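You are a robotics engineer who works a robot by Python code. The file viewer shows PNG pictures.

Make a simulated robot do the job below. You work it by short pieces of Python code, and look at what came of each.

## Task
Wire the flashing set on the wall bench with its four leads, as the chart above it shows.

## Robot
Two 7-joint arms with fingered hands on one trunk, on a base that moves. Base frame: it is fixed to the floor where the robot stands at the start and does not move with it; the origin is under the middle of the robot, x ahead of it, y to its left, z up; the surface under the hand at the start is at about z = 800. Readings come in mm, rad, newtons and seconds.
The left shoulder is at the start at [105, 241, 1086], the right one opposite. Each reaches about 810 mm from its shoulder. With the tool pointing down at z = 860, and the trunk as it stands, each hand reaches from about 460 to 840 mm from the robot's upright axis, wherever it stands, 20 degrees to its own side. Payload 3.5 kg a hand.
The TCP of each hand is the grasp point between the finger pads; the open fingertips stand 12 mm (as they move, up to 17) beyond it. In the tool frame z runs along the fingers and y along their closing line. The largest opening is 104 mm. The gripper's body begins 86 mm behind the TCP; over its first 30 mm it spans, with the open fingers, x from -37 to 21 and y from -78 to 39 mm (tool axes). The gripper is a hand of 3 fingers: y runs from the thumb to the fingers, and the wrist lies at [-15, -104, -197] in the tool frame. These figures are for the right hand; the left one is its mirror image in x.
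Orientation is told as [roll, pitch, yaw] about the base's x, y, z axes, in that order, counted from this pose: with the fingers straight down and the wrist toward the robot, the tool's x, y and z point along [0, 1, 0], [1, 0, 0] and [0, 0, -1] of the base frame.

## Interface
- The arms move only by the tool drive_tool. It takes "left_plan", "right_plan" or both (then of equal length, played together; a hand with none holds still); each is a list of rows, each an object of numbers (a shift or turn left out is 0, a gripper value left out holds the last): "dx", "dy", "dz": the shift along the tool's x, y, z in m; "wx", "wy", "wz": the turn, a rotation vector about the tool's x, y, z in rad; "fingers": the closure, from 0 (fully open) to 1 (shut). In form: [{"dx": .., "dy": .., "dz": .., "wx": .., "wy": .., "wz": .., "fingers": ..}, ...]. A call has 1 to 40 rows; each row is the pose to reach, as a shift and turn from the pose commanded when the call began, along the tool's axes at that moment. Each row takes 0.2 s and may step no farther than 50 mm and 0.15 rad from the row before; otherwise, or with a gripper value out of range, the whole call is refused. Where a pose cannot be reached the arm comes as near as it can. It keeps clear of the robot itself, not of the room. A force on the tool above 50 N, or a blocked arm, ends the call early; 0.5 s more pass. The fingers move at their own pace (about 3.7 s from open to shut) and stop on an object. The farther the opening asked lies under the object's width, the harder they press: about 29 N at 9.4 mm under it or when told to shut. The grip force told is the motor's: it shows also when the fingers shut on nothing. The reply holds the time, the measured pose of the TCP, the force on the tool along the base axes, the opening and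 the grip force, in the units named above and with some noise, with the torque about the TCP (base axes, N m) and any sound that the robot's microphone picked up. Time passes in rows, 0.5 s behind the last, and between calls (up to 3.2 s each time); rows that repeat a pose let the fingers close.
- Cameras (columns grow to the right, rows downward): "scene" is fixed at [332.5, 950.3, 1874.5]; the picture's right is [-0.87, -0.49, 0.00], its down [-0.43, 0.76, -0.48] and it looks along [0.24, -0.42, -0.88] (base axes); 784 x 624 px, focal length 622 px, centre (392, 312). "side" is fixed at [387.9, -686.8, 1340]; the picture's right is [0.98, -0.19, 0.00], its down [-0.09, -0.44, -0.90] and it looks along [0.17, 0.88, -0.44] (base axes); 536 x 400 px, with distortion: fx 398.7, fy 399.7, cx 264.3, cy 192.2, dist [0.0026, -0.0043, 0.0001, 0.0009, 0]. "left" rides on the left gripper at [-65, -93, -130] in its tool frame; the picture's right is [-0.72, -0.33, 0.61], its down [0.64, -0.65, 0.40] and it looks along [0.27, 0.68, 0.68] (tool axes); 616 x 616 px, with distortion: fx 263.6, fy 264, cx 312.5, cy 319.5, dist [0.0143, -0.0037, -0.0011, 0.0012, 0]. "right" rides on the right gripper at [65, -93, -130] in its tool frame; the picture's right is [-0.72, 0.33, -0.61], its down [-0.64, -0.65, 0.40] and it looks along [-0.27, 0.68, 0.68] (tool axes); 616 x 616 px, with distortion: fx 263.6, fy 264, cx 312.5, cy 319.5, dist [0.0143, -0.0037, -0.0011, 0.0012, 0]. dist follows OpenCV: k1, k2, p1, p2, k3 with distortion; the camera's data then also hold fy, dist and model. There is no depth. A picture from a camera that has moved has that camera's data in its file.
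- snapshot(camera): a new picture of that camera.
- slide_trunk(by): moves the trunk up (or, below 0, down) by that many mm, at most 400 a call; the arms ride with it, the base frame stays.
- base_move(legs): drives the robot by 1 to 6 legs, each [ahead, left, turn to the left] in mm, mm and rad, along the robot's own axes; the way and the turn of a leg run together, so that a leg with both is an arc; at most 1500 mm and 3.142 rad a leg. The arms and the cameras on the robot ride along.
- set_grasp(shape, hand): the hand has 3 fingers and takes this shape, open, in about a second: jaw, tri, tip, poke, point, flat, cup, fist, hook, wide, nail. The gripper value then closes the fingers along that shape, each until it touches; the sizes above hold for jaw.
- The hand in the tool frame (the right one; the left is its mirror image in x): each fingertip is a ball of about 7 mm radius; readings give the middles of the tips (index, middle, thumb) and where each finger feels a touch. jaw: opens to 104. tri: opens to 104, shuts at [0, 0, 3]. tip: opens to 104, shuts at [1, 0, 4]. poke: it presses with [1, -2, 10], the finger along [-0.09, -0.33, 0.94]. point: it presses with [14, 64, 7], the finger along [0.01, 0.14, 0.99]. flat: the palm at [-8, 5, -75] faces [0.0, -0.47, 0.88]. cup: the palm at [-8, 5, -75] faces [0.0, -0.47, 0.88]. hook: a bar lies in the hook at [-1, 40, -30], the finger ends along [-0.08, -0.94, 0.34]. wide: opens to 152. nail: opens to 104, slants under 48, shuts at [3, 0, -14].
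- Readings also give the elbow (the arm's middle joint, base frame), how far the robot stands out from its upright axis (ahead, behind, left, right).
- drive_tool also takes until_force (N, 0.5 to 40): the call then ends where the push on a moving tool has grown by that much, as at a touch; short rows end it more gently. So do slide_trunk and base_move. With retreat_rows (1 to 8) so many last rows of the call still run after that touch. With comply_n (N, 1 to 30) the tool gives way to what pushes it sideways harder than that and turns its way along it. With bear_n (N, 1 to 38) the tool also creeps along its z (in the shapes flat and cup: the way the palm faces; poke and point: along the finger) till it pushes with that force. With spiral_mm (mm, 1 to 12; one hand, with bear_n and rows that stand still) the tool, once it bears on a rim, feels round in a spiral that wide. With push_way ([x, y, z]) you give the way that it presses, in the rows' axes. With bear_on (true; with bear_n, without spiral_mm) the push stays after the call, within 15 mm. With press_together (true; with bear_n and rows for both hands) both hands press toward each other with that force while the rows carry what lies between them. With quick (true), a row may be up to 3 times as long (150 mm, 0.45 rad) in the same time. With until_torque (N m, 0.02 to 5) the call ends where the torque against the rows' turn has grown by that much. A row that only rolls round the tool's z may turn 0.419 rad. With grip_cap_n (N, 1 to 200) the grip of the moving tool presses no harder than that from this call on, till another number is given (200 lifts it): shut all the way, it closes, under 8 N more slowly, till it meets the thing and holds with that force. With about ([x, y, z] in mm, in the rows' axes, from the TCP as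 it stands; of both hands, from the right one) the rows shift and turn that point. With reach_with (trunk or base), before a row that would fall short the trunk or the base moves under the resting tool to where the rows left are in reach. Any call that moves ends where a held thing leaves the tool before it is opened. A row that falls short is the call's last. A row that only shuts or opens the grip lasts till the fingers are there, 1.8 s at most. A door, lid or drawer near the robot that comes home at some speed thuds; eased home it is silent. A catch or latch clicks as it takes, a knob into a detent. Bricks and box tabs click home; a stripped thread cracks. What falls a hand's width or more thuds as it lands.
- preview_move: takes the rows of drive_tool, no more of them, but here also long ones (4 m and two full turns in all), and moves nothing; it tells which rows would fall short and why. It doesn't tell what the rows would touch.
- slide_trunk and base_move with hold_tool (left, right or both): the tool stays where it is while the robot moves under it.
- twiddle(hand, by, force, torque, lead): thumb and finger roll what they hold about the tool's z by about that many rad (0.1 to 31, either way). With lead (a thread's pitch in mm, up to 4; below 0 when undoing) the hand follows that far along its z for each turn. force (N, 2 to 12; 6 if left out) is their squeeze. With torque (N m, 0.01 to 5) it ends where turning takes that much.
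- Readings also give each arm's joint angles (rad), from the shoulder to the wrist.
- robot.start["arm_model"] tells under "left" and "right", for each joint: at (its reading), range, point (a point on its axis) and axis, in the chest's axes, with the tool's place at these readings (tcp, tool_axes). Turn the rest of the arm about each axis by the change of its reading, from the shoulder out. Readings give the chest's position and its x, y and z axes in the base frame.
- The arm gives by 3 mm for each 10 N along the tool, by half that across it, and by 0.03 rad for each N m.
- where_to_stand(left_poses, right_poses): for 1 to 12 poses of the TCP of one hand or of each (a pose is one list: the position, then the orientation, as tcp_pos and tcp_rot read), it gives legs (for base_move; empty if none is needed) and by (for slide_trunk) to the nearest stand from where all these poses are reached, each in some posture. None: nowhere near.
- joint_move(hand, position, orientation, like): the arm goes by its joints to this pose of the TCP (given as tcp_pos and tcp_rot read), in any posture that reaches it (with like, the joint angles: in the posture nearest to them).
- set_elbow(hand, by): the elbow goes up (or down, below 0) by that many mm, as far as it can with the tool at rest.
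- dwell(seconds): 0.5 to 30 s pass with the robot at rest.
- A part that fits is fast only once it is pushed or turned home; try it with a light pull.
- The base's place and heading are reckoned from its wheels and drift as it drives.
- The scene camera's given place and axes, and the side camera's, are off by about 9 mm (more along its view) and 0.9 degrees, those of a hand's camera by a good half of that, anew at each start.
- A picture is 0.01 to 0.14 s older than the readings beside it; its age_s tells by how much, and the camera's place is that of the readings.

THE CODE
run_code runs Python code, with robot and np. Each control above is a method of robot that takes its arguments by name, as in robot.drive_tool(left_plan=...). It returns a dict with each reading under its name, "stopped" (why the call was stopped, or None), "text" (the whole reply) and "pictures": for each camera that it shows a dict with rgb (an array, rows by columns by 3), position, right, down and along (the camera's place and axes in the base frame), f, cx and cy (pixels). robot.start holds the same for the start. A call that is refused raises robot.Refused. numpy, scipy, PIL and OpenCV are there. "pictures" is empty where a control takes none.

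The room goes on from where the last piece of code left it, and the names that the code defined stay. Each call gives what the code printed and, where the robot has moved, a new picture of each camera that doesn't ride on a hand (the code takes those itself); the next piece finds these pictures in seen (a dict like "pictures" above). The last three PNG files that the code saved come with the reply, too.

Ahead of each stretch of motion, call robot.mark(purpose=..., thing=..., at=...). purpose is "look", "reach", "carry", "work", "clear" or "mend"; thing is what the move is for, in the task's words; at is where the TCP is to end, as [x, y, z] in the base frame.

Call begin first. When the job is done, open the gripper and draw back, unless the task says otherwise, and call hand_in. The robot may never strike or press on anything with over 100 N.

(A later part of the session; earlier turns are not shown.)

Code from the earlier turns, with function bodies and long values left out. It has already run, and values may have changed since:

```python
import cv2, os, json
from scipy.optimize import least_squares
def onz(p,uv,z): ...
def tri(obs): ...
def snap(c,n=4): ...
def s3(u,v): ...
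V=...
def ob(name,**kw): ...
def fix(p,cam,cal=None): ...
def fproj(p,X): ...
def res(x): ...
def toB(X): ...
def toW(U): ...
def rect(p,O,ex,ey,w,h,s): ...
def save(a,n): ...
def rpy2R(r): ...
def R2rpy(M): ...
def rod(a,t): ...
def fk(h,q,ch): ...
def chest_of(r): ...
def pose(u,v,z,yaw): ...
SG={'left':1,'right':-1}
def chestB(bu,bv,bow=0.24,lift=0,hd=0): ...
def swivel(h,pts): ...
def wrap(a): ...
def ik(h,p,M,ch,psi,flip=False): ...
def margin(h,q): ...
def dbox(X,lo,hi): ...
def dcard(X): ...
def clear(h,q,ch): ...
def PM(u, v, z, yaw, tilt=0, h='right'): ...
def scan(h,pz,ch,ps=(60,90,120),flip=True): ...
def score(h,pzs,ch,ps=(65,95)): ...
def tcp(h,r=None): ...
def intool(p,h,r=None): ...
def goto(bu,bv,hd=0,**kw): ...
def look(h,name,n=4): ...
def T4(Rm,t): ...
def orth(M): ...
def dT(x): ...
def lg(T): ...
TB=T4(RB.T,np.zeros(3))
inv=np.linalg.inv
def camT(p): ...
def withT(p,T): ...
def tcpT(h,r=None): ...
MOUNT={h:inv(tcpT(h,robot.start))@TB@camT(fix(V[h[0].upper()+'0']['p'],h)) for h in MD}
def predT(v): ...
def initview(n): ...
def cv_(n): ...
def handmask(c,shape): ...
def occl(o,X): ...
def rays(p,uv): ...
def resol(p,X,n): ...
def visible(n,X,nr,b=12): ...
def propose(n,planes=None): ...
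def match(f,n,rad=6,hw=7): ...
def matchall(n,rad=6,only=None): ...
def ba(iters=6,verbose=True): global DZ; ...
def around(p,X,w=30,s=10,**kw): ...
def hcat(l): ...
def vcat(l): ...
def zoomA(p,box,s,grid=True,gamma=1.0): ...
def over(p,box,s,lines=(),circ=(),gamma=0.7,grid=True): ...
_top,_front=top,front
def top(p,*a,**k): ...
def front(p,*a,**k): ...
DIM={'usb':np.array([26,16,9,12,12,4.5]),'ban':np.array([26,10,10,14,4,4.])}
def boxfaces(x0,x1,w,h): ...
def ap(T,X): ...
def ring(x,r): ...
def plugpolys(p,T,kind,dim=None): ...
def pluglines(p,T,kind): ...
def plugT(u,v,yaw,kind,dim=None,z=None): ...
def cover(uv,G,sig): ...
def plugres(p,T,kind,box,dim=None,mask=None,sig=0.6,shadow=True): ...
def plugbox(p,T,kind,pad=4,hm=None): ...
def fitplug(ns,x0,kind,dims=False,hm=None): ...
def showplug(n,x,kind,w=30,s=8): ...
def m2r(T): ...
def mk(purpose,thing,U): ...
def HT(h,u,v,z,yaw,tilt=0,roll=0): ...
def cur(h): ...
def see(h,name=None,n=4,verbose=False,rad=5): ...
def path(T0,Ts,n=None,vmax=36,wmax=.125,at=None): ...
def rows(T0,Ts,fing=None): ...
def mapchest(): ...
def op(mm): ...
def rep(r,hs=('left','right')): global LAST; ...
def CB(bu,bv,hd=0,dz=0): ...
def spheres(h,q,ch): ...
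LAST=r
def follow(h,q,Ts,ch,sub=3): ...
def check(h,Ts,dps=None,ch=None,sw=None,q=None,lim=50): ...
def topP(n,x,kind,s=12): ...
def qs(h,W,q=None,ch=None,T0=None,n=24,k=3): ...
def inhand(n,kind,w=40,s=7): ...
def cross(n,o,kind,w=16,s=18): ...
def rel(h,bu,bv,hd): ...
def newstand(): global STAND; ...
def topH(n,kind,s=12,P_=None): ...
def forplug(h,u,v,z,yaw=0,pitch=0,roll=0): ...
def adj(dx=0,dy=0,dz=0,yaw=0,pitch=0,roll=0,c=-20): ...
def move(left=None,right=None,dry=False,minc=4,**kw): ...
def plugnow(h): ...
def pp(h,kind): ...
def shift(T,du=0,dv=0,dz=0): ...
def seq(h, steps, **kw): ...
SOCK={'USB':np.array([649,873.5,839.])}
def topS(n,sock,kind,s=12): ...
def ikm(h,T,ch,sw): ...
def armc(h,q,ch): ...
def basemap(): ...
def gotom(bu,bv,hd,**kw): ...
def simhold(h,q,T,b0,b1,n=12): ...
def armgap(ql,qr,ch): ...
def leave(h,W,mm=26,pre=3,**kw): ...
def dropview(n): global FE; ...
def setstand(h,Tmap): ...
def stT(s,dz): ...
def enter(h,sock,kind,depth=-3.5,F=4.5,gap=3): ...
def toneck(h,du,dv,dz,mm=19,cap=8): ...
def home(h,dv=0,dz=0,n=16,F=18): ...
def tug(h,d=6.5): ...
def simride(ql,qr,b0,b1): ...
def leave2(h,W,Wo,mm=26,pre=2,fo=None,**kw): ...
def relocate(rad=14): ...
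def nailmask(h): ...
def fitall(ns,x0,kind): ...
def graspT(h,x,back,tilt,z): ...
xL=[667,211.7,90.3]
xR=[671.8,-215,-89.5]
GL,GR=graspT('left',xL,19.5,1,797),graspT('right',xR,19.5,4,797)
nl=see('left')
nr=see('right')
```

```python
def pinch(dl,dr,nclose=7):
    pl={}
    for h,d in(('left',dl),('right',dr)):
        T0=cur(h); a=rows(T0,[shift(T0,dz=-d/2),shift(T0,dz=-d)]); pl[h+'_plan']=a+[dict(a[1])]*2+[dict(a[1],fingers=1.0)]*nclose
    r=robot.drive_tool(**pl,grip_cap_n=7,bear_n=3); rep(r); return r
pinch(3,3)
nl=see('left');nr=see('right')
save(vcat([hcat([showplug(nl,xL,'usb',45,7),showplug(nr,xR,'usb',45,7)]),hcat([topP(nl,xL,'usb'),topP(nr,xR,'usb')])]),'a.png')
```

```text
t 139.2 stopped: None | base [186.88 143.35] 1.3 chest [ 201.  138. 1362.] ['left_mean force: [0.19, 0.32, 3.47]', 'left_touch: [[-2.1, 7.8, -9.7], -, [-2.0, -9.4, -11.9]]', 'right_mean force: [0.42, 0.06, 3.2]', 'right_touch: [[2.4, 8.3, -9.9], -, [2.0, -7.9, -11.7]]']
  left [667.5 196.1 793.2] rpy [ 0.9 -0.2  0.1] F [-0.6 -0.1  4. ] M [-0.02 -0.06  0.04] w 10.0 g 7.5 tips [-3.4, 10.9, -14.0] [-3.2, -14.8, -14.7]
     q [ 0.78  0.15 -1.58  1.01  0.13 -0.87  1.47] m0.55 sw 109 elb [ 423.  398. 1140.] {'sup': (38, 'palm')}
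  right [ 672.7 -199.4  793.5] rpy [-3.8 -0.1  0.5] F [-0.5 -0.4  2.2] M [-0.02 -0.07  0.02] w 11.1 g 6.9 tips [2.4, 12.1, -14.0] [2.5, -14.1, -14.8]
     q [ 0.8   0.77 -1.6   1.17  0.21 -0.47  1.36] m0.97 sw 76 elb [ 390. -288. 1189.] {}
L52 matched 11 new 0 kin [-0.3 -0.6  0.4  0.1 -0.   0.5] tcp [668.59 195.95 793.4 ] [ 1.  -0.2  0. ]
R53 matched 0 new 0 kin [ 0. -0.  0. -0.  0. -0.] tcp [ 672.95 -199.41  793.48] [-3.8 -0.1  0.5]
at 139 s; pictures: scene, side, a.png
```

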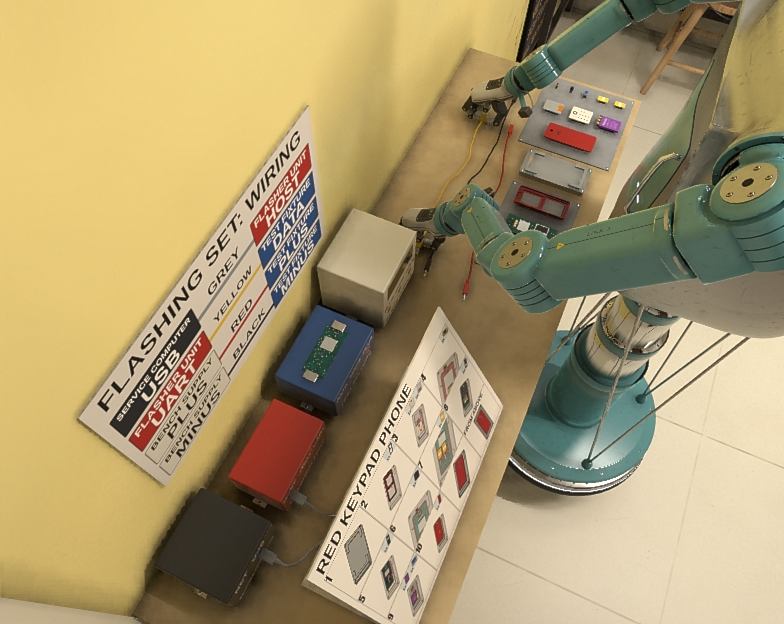

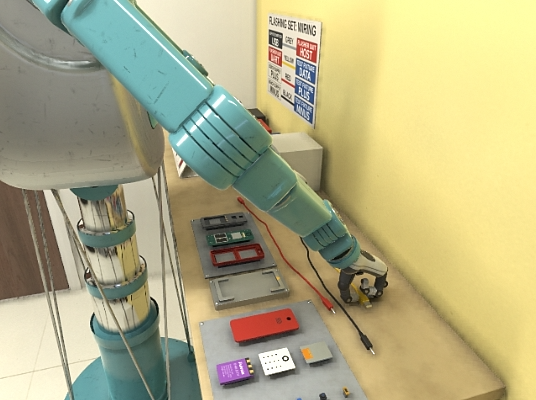

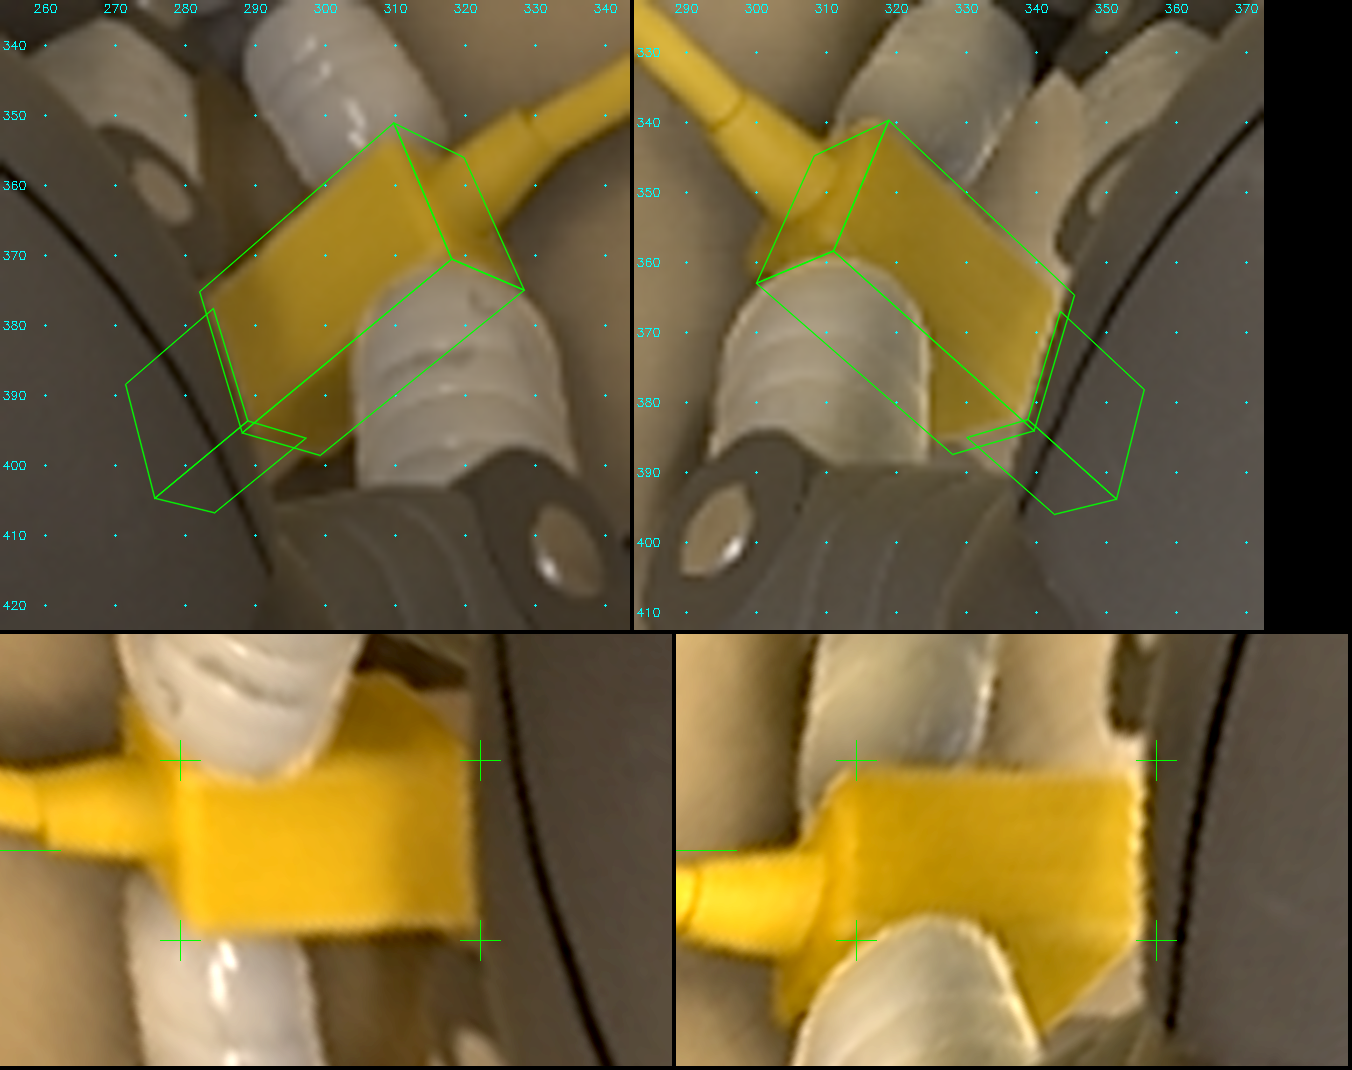

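```python
PC={'left':inv(V[nl]['T'])@plugT(*xL,'usb')@adj(-.4,.5,0,.8),'right':inv(V[nr]['T'])@plugT(*xR,'usb')@adj(-1.2,-.4,0,-1.2)}; PC0={h:PC[h].copy() for h in PC}; REF={'left':nl,'right':nr}
for h in PC: print(h,(MOUNT[h]@PC[h])[:3,3])
Lp=[HT('left',668,194,815,0,1),HT('left',664,182,935,-8,1),HT('left',662,188,1015,-45,1),HT('left',665,205,1030,-88,1)]
Rp=[HT('right',673,-197,815,0.5,4),HT('right',668,-175,935,8,4),HT('right',660,-135,1015,42,4),HT('right',655,-95,1030,86,4)]
AT=[1,3,5,7.5]
ql=check('left',path(cur('left'),Lp,at=AT)); qr=check('right',path(cur('right'),Rp,at=AT))
print(min(abs(q[5]) for q,e in follow('right',LAST['right_joint angles'],path(cur('right'),Rp,at=AT),mapchest())))
for b1 in ([188,590,-3],[188,570,-8]):
    simride(ql,qr,basemap(),b1); ch=CB(*b1); p,M,_,_=fk('left',ql,ch); T0=TB@T4(orth(M),p); print(T0[:3,3])
    W=[HT('left',655,669,945,-90,-8),HT('left',618,669,888,-90,-10),HT('left',610,669,850,-90,-6),HT('left',617,669,829,-90,1),HT('left',631,669,829,-90,1)]
    check('left',path(T0,W),q=ql,ch=ch)
    for sw in(75,65): q=ikm('left',T0,ch,sw); print(sw,fk('left',q,ch)[2][3][2]-fk('left',ql,ch)[2][3][2]); check('left',path(T0,W),q=q,ch=ch)
```

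```text
left [ 15.54  -2.32 -11.35]
right [-15.1   -2.1  -10.55]
  check left sw 109 102 95 margin 0.55 err 0.0 {'sup': (38, 'palm', 0)} q_end [ 1.29  0.51 -1.52  1.41  1.77 -0.92 -0.83]
  check right sw 76 78 82 margin 0.67 err 0.0 {} q_end [ 1.38  0.96 -1.68  1.55  2.03 -0.87 -1.2 ]
0.4731581443647728
  ride {'leftwall': (57, 'wrist', 1.0), 'leftside': (41, 'elbow', 1.0)}
[ 668.14  625.32 1028.1 ]
  check left sw 95 94 95 margin 0.84 err 0.0 {'side': (39, 'elbow', 1), 'wall': (46, 'wrist', 2), 'card': (-6, 'fore', 8), 'box': (9, 'thumb', 9)} q_end [ 0.9   0.44 -1.51  1.05  1.82 -0.69 -1.28]
75 55.82312050088581
  check left sw 75 76 78 margin 0.62 err 0.0 {'side': (40, 'elbow', 1), 'wall': (48, 'wrist', 2), 'card': (11, 'fore', 8), 'box': (9, 'thumb', 9)} q_end [ 1.06  0.42 -1.85  1.05  2.16 -0.55 -1.39]
65 81.83855928638172
  check left sw 65 68 70 margin 0.43 err 0.0 {'side': (45, 'elbow', 1), 'wall': (49, 'wrist', 2), 'card': (19, 'fore', 8), 'box': (9, 'thumb', 9)} q_end [ 1.13  0.4  -2.    1.05  2.37 -0.49 -1.49]
  ride {'leftwall': (46, 'wrist', 1.0)}
[ 669.39  563.34 1028.1 ]
  check left sw 94 90 90 margin 0.95 err 0.0 {'wall': (43, 'wrist', 1), 'side': (38, 'elbow', 3), 'card': (0, 'fore', 9), 'box': (9, 'thumb', 11)} q_end [ 0.86  0.62 -1.51  1.19  1.83 -0.64 -1.26]
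75 55.823120500886034
  check left sw 75 73 74 margin 0.62 err 0.0 {'wall': (45, 'wrist', 1), 'side': (39, 'elbow', 3), 'card': (18, 'fore', 9), 'box': (9, 'thumb', 11)} q_end [ 1.05  0.6  -1.85  1.19  2.18 -0.49 -1.39]
65 81.83855928638195
  check left sw 65 65 67 margin 0.43 err 0.0 {'wall': (46, 'wrist', 1), 'side': (45, 'elbow', 3), 'card': (20, 'cam', 6), 'box': (9, 'thumb', 11)} q_end [ 1.13  0.57 -2.    1.19  2.38 -0.43 -1.5 ]
at 139 s; pictures: none, as the robot has not moved
```

```python
mk('carry','yellow lead',[630,669,828])
r=move(left=Lp,right=Rp,at=AT,grip_cap_n=10)
b1=[188,585,-6]; simride(LAST['left_joint angles'],LAST['right_joint angles'],basemap(),b1)
nl=see('left');nr=see('right')
save(vcat([hcat([topH(REF['left'],'usb'),topH(nl,'usb')]),hcat([topH(REF['right'],'usb'),topH(nr,'usb')])]),'c.png')
save(hcat([cross(nl,nr,'usb'),cross(nr,nl,'usb')]),'a.png')
save(hcat([over(cv_(nl),(0,0,616,616),1.2,grid=False),over(cv_(nr),(0,0,616,616),1.2,grid=False)]),'b.png')
```

```text
t 145.9 stopped: None | base [186.88 143.35] 1.3 chest [ 203.  137. 1362.] ['left_touch: [[-2.8, 5.5, -9.6], -, [-0.5, -9.3, -10.7]]', 'right_touch: [[0.9, 7.5, -10.2], -, [0.8, -7.9, -12.2]]']
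  left [ 665.1  203.5 1027.5] rpy [  0.7  -0.  -87.9] F [ 0.2 -0.7 -0.8] M [-0.02  0.01  0.  ] w 9.0 g 9.5 tips [-3.9, 10.9, -12.6] [-2.7, -13.6, -14.8]
     q [ 1.27  0.51 -1.51  1.41  1.75 -0.93 -0.83] m0.91 sw 96 elb [ 481.  504. 1273.] {}
  right [ 655.1  -94.2 1028.1] rpy [-3.9  0.  86.3] F [-0.3  0.7  0. ] M [-0.01 -0.01  0.01] w 10.0 g 9.9 tips [4.1, 11.8, -13.2] [1.9, -14.2, -15.0]
     q [ 1.36  0.96 -1.66  1.55  2.02 -0.88 -1.19] m0.84 sw 83 elb [ 419. -331. 1311.] {}
  ride {'leftwall': (51, 'wrist', 0.9), 'leftside': (65, 'elbow', 1.0)}
L54 matched 8 new 0 kin [-0.1  0.6  0.4 -0.5  0.3  0.5] tcp [ 665.93  203.76 1027.19] [  0.7   0.  -87.9]
R55 matched 14 new 0 kin [ 0.   0.2  0.2 -0.3 -0.   0.2] tcp [ 655.69  -94.17 1027.95] [-3.9  0.  86.3]
at 146 s; pictures: scene, side, c.png, a.png, b.png
```

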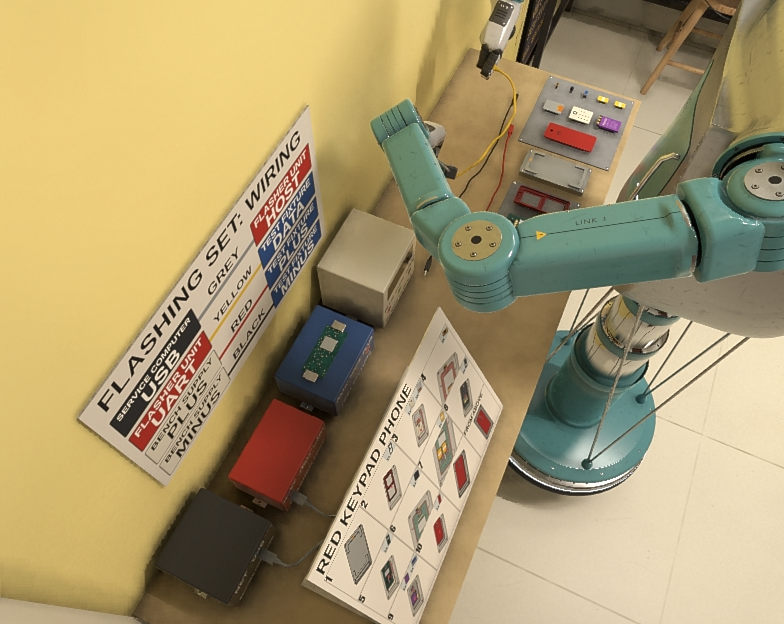

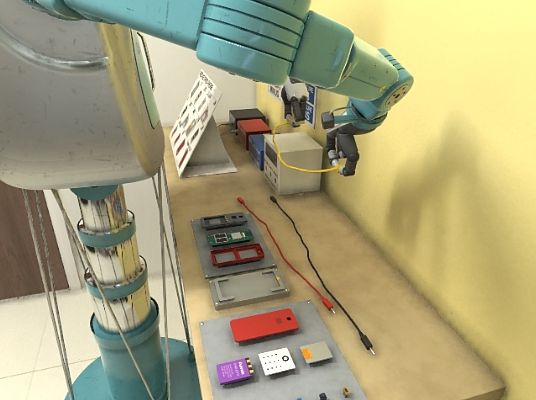

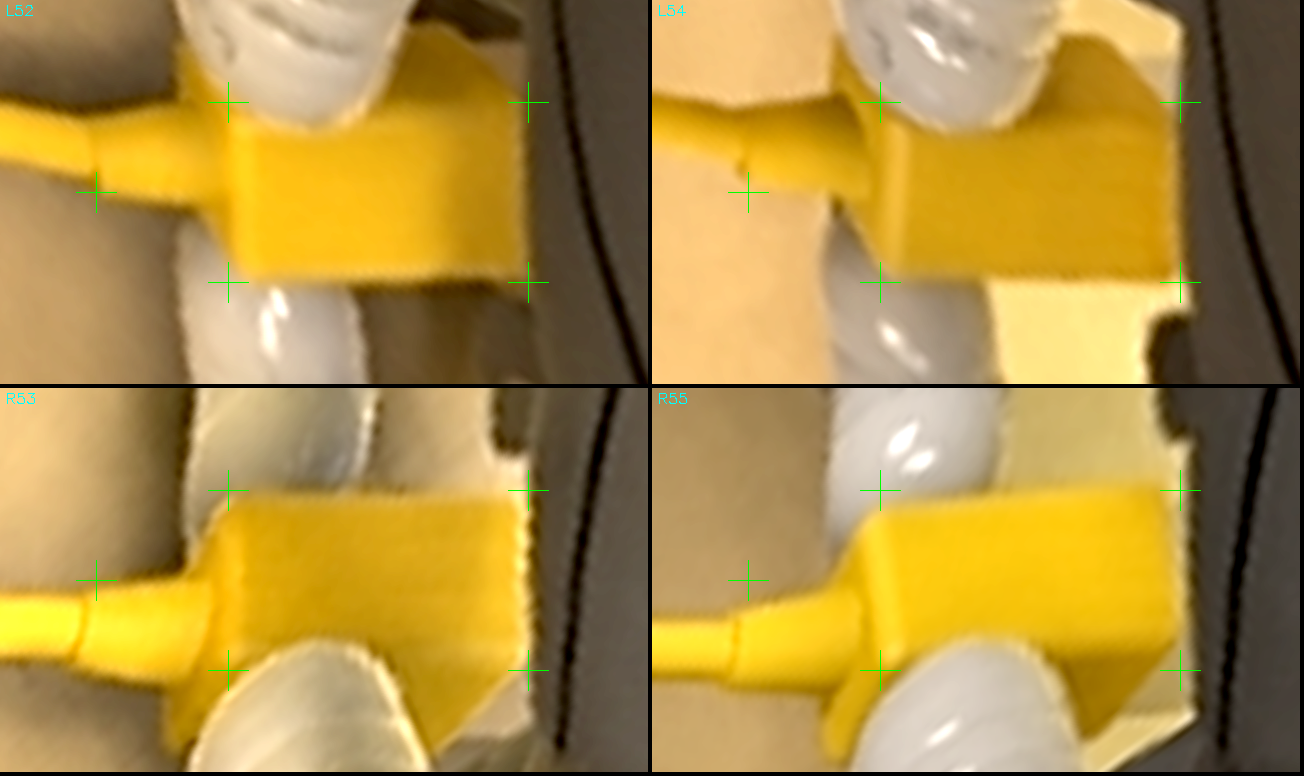

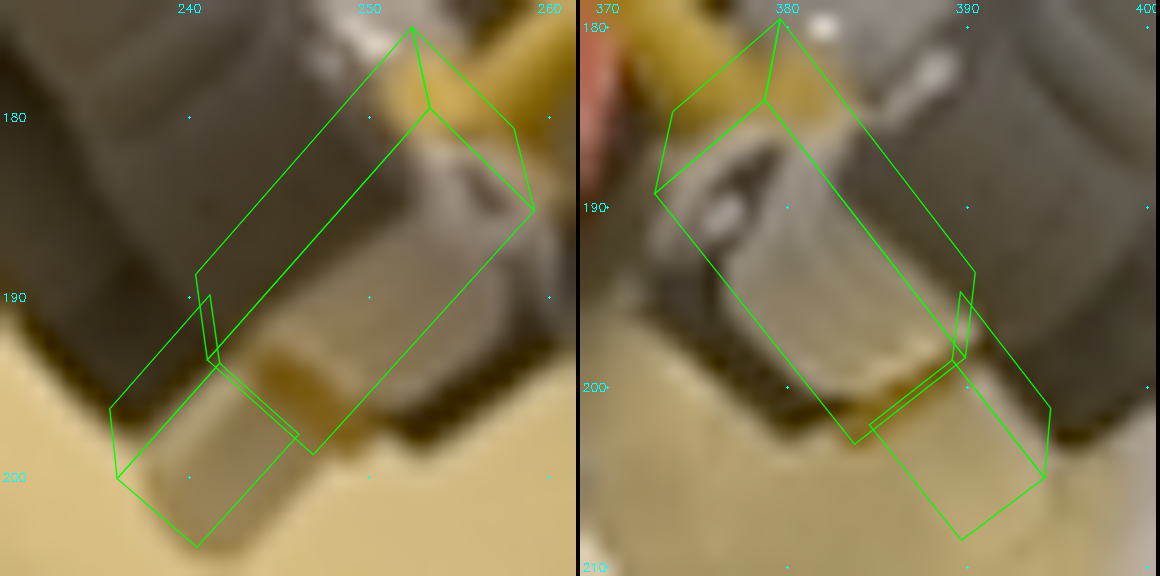

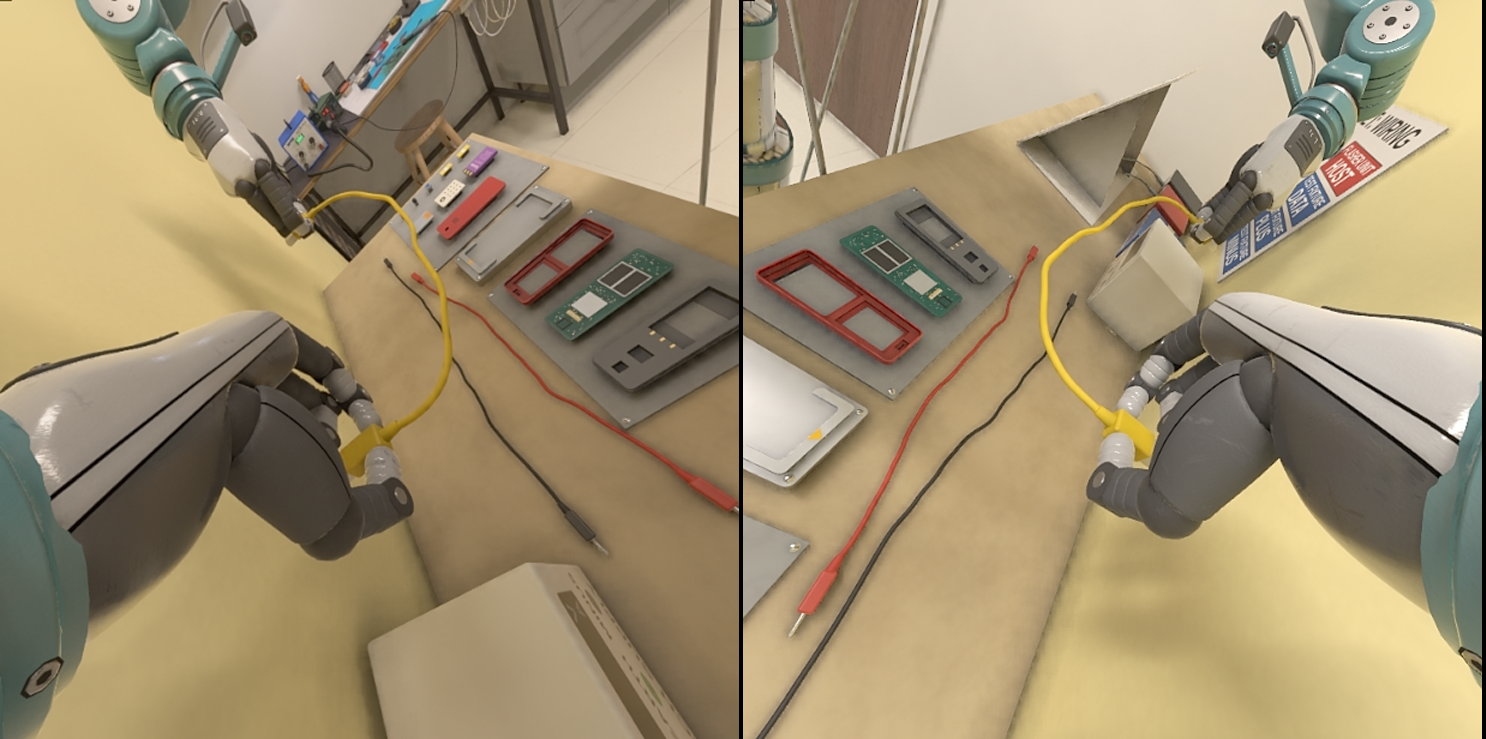

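```python
import inspect
print(LAST['text']); print(basemap()); print(SOCK); print(DIM)
for c in ('scene','side'):
    r=robot.snapshot(camera=c); cv2.imwrite(f'/tmp/now_{c}.png',r['pictures'][c]['rgb'][:,:,::-1])
```

```text
time: 145.9
left_tcp_pos: [636.3, 275.5, 1027.4]
left_tcp_rot: [0.012, 0.0, -1.429]
left_contact_force: [0.3, -0.7, -0.8]
left_ft_torque: [-0.02, 0.01, 0.0]
left_width: 9.0
left_gripper_force: 9.5
left_shape: nail
left_fingertips: [[-3.9, 10.9, -12.6], [8.8, -1.8, -58.3], [-2.7, -13.6, -14.8]]
left_touch: [[-2.8, 5.5, -9.6], -, [-0.5, -9.3, -10.7]]
left_joint angles: [1.274, 0.508, -1.506, 1.405, 1.754, -0.93, -0.827]
left_elbow: [421.8, 556.0, 1274.4]
right_tcp_pos: [657.5, -22.1, 1028.3]
right_tcp_rot: [-0.069, 0.0, 1.61]
right_contact_force: [-0.4, 0.7, 0.0]
right_ft_torque: [-0.01, -0.01, 0.01]
right_width: 10.0
right_gripper_force: 9.9
right_shape: nail
right_fingertips: [[4.1, 11.8, -13.2], [-8.8, -1.9, -59.3], [1.9, -14.2, -15.0]]
right_touch: [[0.9, 7.5, -10.2], -, [0.8, -7.9, -12.2]]
right_joint angles: [1.356, 0.963, -1.658, 1.548, 2.019, -0.878, -1.194]
right_elbow: [448.0, -284.8, 1313.2]
left joints allow a turn about the tool's z of: [1.222, -3.84]
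right joints allow a turn about the tool's z of: [0.524, -2.269]
trunk travel left (down, up): [-457.0, 297.0]
robot x, y, heading: [172.0, 160.9, 0.121]
stands out: [540.0, 240.0, 429.0, 538.0]
chest position: [184.4, 160.9, 1362.4]
chest axes: [[0.9923, 0.1188, -0.0364], [-0.1188, 0.9929, 0.0], [0.0362, 0.0043, 0.9993]]
[191.28 138.81   0.94]
{'USB': array([649. , 873.5, 839. ]), 'HOST': array([649.9, 772. , 838.2])}
{'usb': array([25. , 15. , 10. , 12. , 12. ,  7.5]), 'ban': array([26. ,  9.2,  8.2, 13.5,  4. ,  4. ])}
at 146 s; pictures: now_scene.png, now_side.png
```

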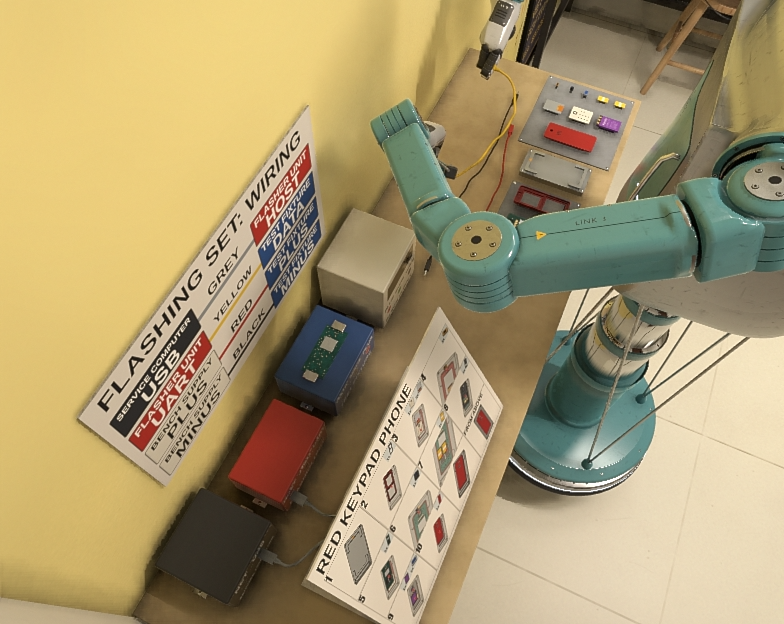

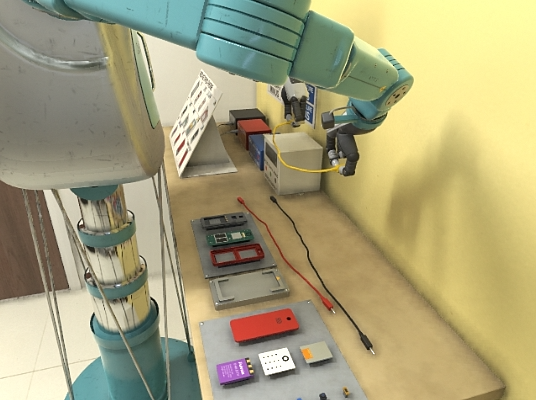

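```python
def fixed(n=4):
    return withT(snap('scene',n),V['S']['T']),withT(snap('side',n),V['D']['T'])
pS,pD=fixed()
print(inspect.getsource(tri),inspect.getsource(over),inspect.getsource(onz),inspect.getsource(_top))
save(hcat([over(pS,(430,40,560,200),5),over(pD,(250,100,370,200),6)]),'/tmp/a.png')
simride(LAST['left_joint angles'],LAST['right_joint angles'],basemap(),(188,585,-6))
```

```text
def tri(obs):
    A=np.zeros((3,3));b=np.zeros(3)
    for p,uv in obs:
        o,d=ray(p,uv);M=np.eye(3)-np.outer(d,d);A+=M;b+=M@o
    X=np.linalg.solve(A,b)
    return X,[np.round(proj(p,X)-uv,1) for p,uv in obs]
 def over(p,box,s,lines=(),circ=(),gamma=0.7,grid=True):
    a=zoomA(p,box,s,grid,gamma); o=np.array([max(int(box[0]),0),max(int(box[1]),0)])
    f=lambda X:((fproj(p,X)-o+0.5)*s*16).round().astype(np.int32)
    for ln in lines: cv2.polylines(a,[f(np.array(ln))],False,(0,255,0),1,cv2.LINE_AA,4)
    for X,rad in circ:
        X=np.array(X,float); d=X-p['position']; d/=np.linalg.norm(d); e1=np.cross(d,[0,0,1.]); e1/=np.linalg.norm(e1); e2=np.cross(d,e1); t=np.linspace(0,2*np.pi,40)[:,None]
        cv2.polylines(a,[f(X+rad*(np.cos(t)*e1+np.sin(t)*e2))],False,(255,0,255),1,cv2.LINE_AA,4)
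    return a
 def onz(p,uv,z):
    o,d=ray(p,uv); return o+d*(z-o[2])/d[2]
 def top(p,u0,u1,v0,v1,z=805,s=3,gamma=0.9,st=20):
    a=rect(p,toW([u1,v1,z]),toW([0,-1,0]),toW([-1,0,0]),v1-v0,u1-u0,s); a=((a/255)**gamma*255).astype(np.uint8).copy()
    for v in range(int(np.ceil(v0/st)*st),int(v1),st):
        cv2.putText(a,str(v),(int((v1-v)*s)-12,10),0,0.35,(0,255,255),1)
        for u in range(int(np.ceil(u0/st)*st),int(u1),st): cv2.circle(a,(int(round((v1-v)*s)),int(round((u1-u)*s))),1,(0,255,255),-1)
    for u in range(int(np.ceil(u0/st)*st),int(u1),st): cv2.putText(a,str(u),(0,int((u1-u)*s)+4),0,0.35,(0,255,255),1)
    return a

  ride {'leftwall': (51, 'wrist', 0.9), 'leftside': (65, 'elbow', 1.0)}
at 146 s; pictures: a.png
```

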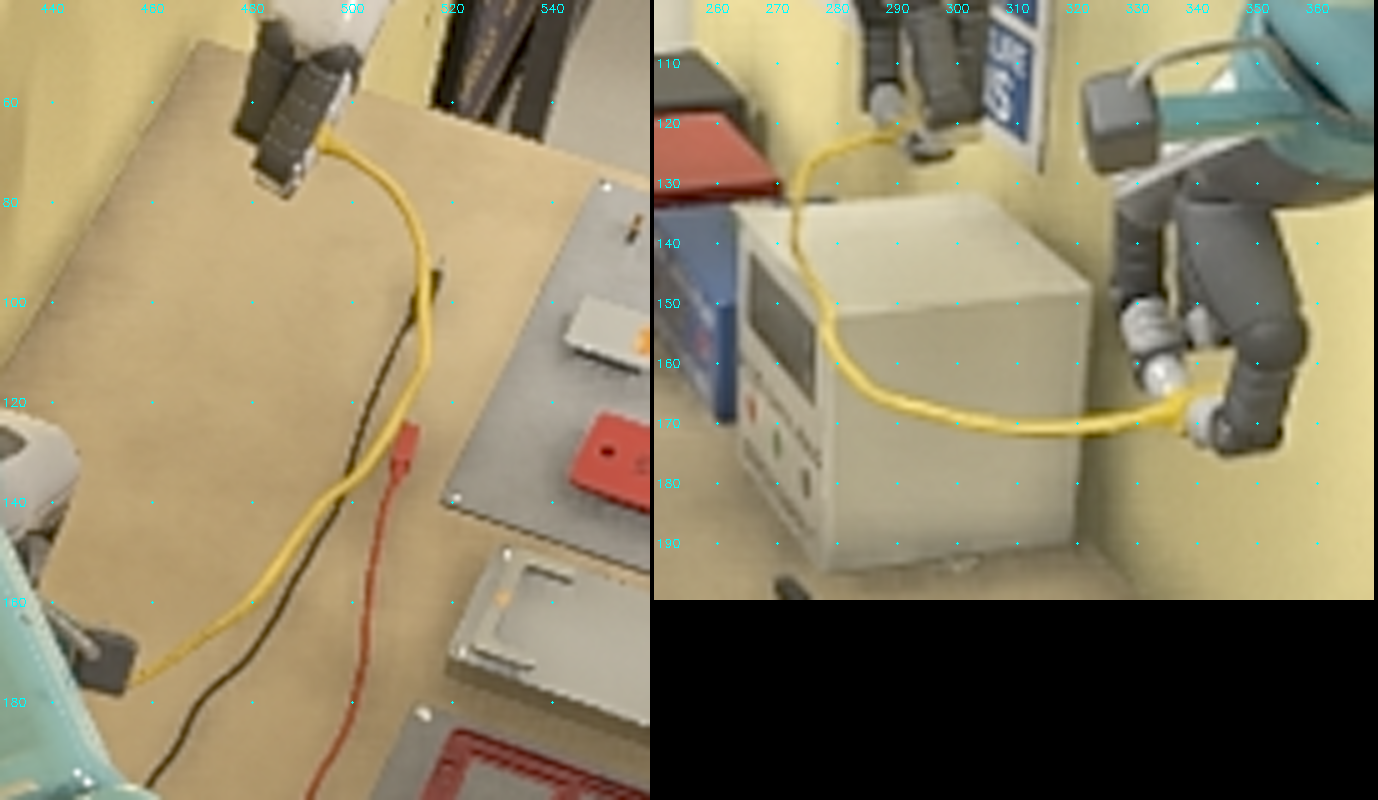

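```python
def curve3(p1,c1,p2,c2):
    c2=np.array(c2,float); t=np.linspace(0,len(c2)-1,200); C=np.c_[np.interp(t,range(len(c2)),c2[:,0]),np.interp(t,range(len(c2)),c2[:,1])]
    for a in c1:
        b=sorted([(np.abs(np.array(e)).sum(),tuple(X.round())) for X,e in (tri([(p1,np.array(a,float)),(p2,c)]) for c in C)])[0]; print(a,np.array(b[1]),round(b[0],1))
curve3(pS,[(497,69),(508,77),(514,92),(515,110),(505,131),(493,143),(480,160),(459,175)],pD,[(336,168),(320,170.5),(305,170),(290,167),(282,162),(277,152),(273,138),(275,127),(282,123),(290,121)])
```

```text
(497, 69) [ 639.  -96. 1039.] 0.3
(508, 77) [ 612.  -88. 1035.] 0.4
(514, 92) [ 575.   20. 1099.] 0.3
(515, 110) [ 572.  -22. 1023.] 0.0
(505, 131) [ 571.   43. 1027.] 0.8
(493, 143) [ 579.   86. 1031.] 0.0
(480, 160) [ 592.  109. 1003.] 0.3
(459, 175) [624. 121. 958.] 0.2
at 146 s; pictures: none, as the robot has not moved
```

```python
mk('carry','yellow lead',[612,669,826])
r=gotom(188,585,-6)
relocate(); print(basemap())
nl=see('left'); nr=see('right'); print(basemap())
save(hcat([V[nl]['p']['rgb'],V[nr]['p']['rgb']]),'/tmp/a.png')
save(vcat([hcat([topH(REF['left'],'usb'),topH(REF['right'],'usb')]),hcat([topH(nl,'usb'),topH(nr,'usb')])]),'/tmp/b.png')
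```

```text
t 148.9 stopped: None | base [185.8 592.5] -6.0 chest [ 203.  584. 1363.] ['left_touch: [[-3.1, 6.7, -10.8], -, [-2.2, -8.3, -11.7]]', 'right_touch: [[1.2, 6.0, -10.9], -, [1.7, -9.7, -12.0]]']
  left [ 670.2  591.4 1028.2] rpy [  0.7   0.1 -94.9] F [-0.2 -0.1 -0.4] M [ 0.03 -0.02 -0.03] w 9.0 g 10.1 tips [-3.9, 10.9, -12.6] [-4.4, -14.9, -14.3]
     q [ 1.27  0.51 -1.51  1.41  1.75 -0.93 -0.83] m0.91 sw 96 elb [ 524.  913. 1273.] {'wall': (48, 'wrist')}
  right [ 623.3  297.4 1027.5] rpy [-3.9  0.  79.1] F [ 0.1  1.  -0.2] M [ 0.04 -0.01  0.  ] w 9.9 g 10.0 tips [3.5, 11.7, -12.9] [2.6, -14.3, -14.7]
     q [ 1.36  0.96 -1.66  1.55  2.02 -0.88 -1.19] m0.84 sw 83 elb [ 359.   92. 1310.] {}
relocate 99 94 [ 3.43 -3.26 -6.84] [ -2.72  -4.69 -17.09]
[193.18 584.54  -6.98]
L56 matched 14 new 4 kin [-0.3 -0.2 -0.3 -0.2  0.1  0.2] tcp [ 670.18  583.19 1028.6 ] [  0.7   0.1 -95.4]
R57 matched 97 new 3 kin [ 0.2 -0.3 -0.1 -0.4  0.   0.1] tcp [ 620.12  290.2  1027.76] [-3.9  0.  78.5]
[193.24 585.12  -6.99]
at 150 s; pictures: scene, side, a.png, b.png
```

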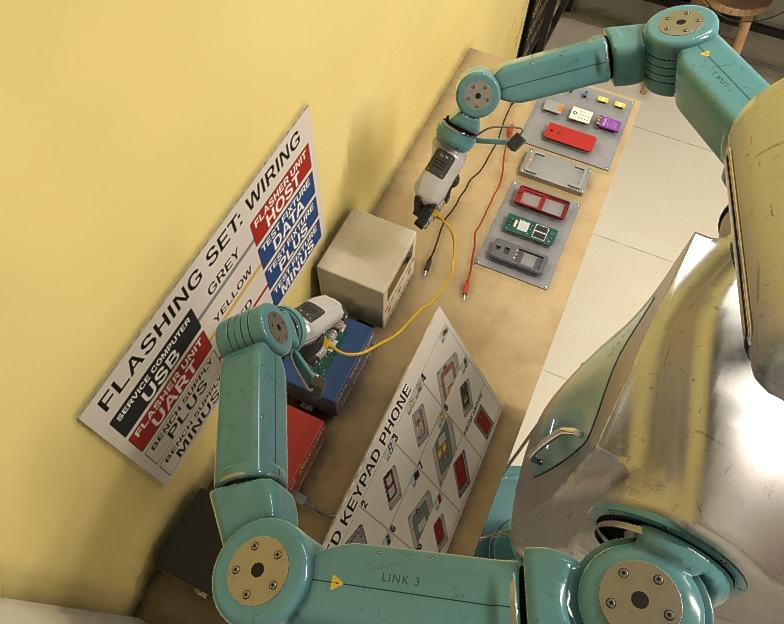

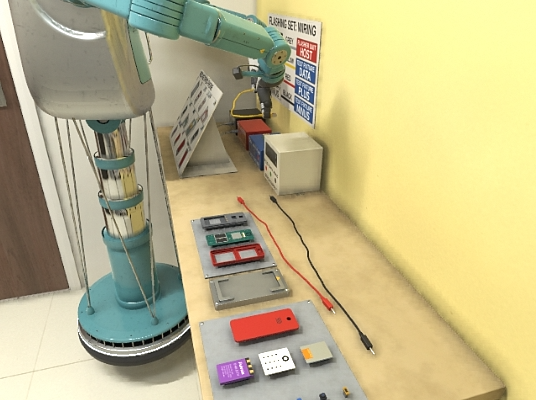

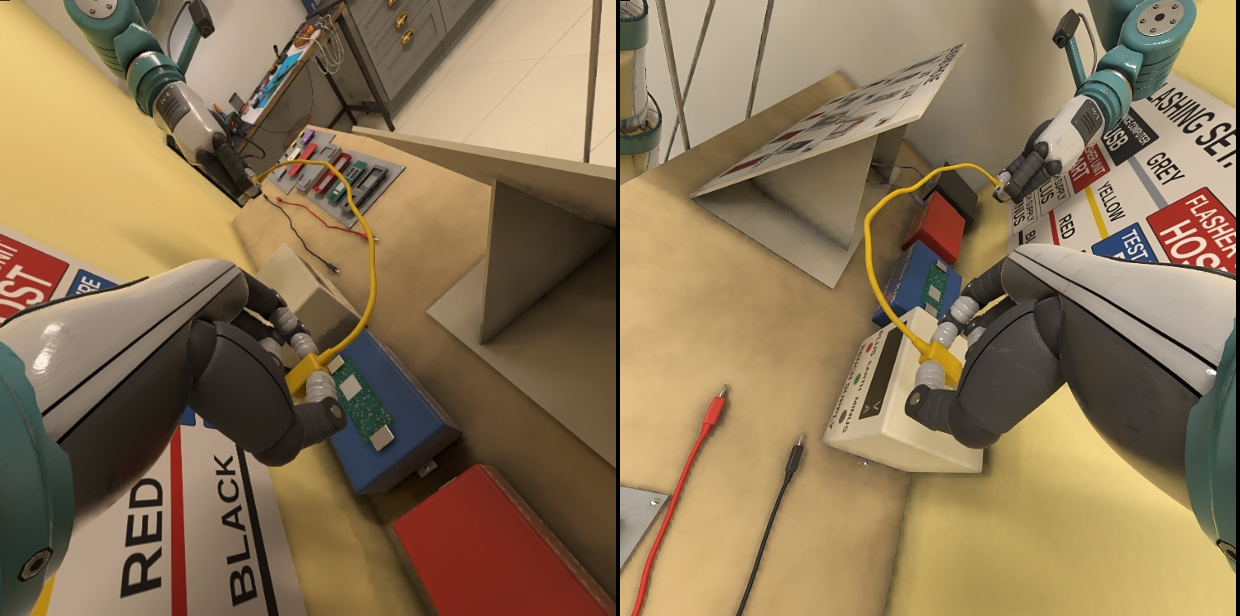

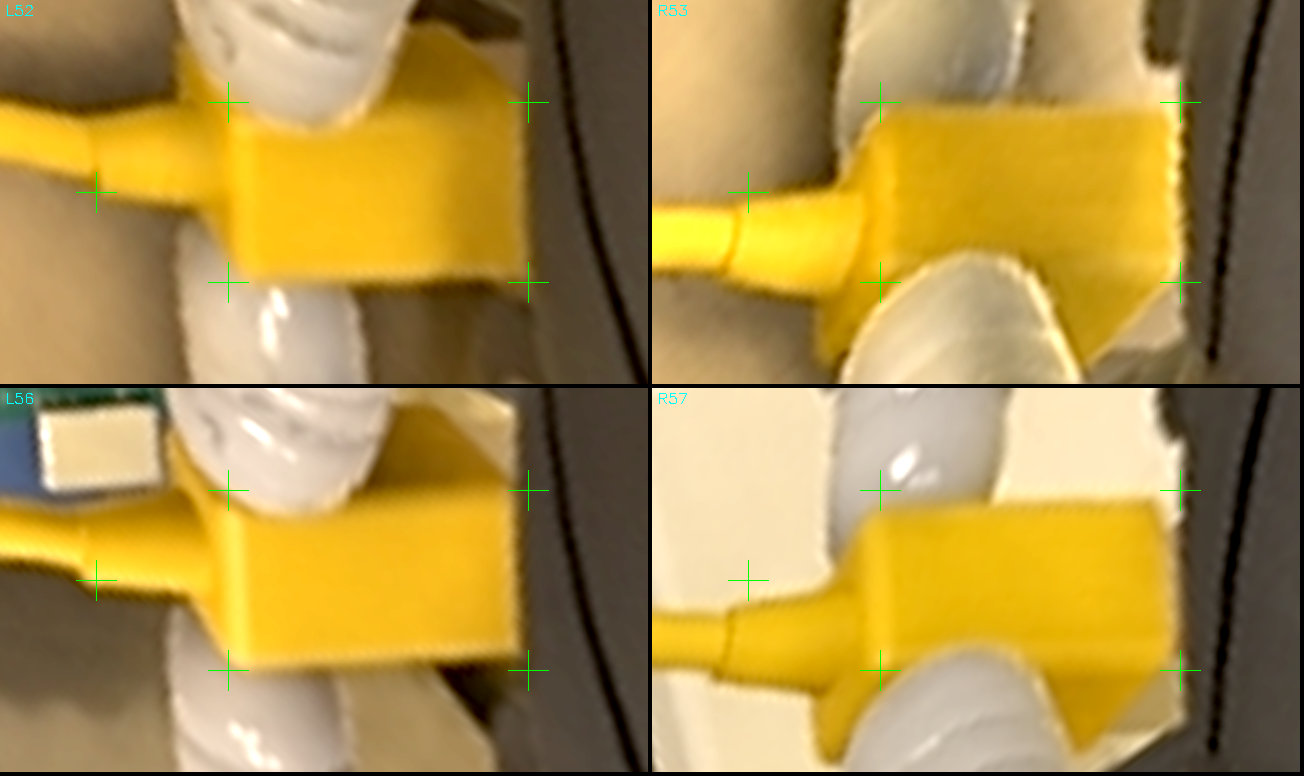

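```python
ch=mapchest(); TL=cur('left')
WL=[HT('left',655,669,945,-90,-8),HT('left',618,669,888,-90,-10),HT('left',610,669,850,-90,-6),forplug('left',631,672,838.3)]
print(WL[-1][:3,3],np.degrees(R2rpy(WL[-1][:3,:3])))
for sw in (75,70,65,60,55):
    q=ikm('left',TL,ch,sw); print(sw,'elbow',toB(fk('left',q,ch)[2][3]).round(),q,{k:v for k,v in clear('left',q,ch).items() if v[0]<60})
    check('left',path(TL,WL),q=q)
WR=[HT('right',625,400,1000,78,4)]
qr=check('right',path(cur('right'),WR))
```

```text
[615.5  669.81 826.66] [  0.96  -0.23 -91.07]
75 elbow [ 542.  897. 1331.] [ 1.53  0.48 -1.92  1.41  2.1  -0.7  -0.94] {'wall': (48, 'wrist')}
  check left sw 75 74 74 margin 0.63 err 0.0 {'wall': (45, 'wrist', 1), 'side': (36, 'elbow', 3), 'card': (14, 'fore', 9), 'box': (18, 'palm', 9)} q_end [ 1.05  0.57 -1.88  1.22  2.14 -0.46 -1.36]
70 elbow [ 545.  892. 1344.] [ 1.59  0.46 -2.01  1.41  2.21 -0.65 -0.99] {'wall': (49, 'wrist')}
  check left sw 70 70 71 margin 0.54 err 0.0 {'wall': (45, 'wrist', 1), 'side': (38, 'elbow', 3), 'card': (18, 'fore', 9), 'box': (18, 'palm', 9)} q_end [ 1.09  0.56 -1.95  1.22  2.24 -0.43 -1.41]
65 elbow [ 547.  886. 1357.] [ 1.64  0.43 -2.1   1.41  2.33 -0.61 -1.05] {'wall': (50, 'wrist')}
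  check left sw 65 66 67 margin 0.44 err 0.0 {'wall': (46, 'wrist', 1), 'side': (41, 'elbow', 3), 'card': (20, 'cam', 5), 'box': (18, 'palm', 9)} q_end [ 1.12  0.54 -2.02  1.22  2.34 -0.4  -1.47]
60 elbow [ 549.  878. 1370.] [ 1.69  0.4  -2.19  1.41  2.46 -0.57 -1.13] {'wall': (51, 'wrist')}
  check left sw 60 61 64 margin 0.33 err 0.0 {'wall': (47, 'wrist', 1), 'side': (45, 'elbow', 3), 'card': (20, 'cam', 5), 'box': (18, 'palm', 9)} q_end [ 1.16  0.53 -2.09  1.22  2.46 -0.37 -1.54]
55 elbow [ 550.  870. 1381.] [ 1.74  0.37 -2.27  1.41  2.6  -0.53 -1.22] {'wall': (52, 'wrist')}
  check left sw 55 57 60 margin 0.21 err 0.0 {'wall': (48, 'wrist', 1), 'card': (20, 'cam', 5), 'box': (18, 'palm', 9)} q_end [ 1.19  0.51 -2.16  1.22  2.59 -0.35 -1.63]
  check right sw 82 82 82 margin 0.80 err 0.0 {} q_end [ 1.36  0.74 -1.76  1.61  1.81 -0.68 -0.85]
at 150 s; pictures: none, as the robot has not moved
```

```python
r=robot.set_elbow(hand='left',by=85); rep(r)
PC['left']=PC0['left']@adj(-0.5,0.3,0,yaw=2.5)
WL=[HT('left',655,669,945,-92,-8),HT('left',619,669,888,-92,-10),HT('left',610,669,850,-92,-6),forplug('left',630,672,838.3)]
WR=[HT('right',628,405,1000,78,4)]
move(left=WL,right=WR,dry=True)
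nn=len(path(cur('left'),WL))
for a,b in zip(path(cur('left'),WL,nn),path(cur('right'),WR,nn)): print(a[:3,3].round(),b[:3,3].round(),round(np.linalg.norm(a[:3,3]-b[:3,3])))
```

```text
t 151.2 stopped: None | base [180.63 592.  ] -6.0 chest [ 204.  582. 1365.] ['left_touch: [[-2.0, 5.7, -11.0], -, [-2.7, -8.8, -10.6]]', 'right_touch: [[1.1, 6.2, -10.8], -, [2.4, -9.9, -11.3]]']
  left [ 670.6  585.2 1028.8] rpy [  0.7   0.  -95.5] F [ 0.7  0.2 -0.4] M [ 0.01 -0.03  0.02] w 9.0 g 9.5 tips [-3.9, 10.9, -12.6] [-4.4, -14.9, -14.3]
     q [ 1.62  0.44 -2.08  1.4   2.3  -0.62 -1.05] m0.49 sw 66 elb [ 547.  889. 1354.] {'wall': (48, 'wrist')}
  right [ 620.3  290.9 1027.9] rpy [-3.9  0.1 78.5] F [ 0.2  0.9 -0.5] M [-0.02 -0.02 -0.05] w 9.9 g 9.5 tips [3.5, 11.7, -12.9] [2.6, -14.3, -14.7]
     q [ 1.35  0.96 -1.66  1.54  2.02 -0.87 -1.2 ] m0.84 sw 83 elb [ 355.   89. 1312.] {}
  check left sw 66 67 69 margin 0.46 err 0.0 {'wall': (43, 'wrist', 2), 'side': (43, 'elbow', 3), 'card': (22, 'fore', 9), 'box': (19, 'palm', 9)} q_end [ 1.1   0.53 -1.99  1.19  2.33 -0.44 -1.51]
  check right sw 82 82 82 margin 0.80 err 0.0 {} q_end [ 1.36  0.73 -1.76  1.59  1.81 -0.68 -0.85]
10 rows every row is in reach
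[ 670.  604. 1017.] [ 621.  297. 1026.] 311
[668. 630. 999.] [ 621.  307. 1024.] 327
[664. 654. 977.] [ 622.  319. 1021.] 341
[657. 668. 951.] [ 623.  333. 1018.] 343
[642. 669. 923.] [ 624.  348. 1014.] 334
[622. 669. 895.] [ 625.  363. 1010.] 328
[613. 669. 867.] [ 626.  377. 1007.] 324
[610. 669. 846.] [ 627.  389. 1004.] 322
[612. 669. 833.] [ 628.  399. 1002.] 319
[615. 669. 827.] [ 628.  405. 1000.] 316
at 151 s; pictures: scene, side
```

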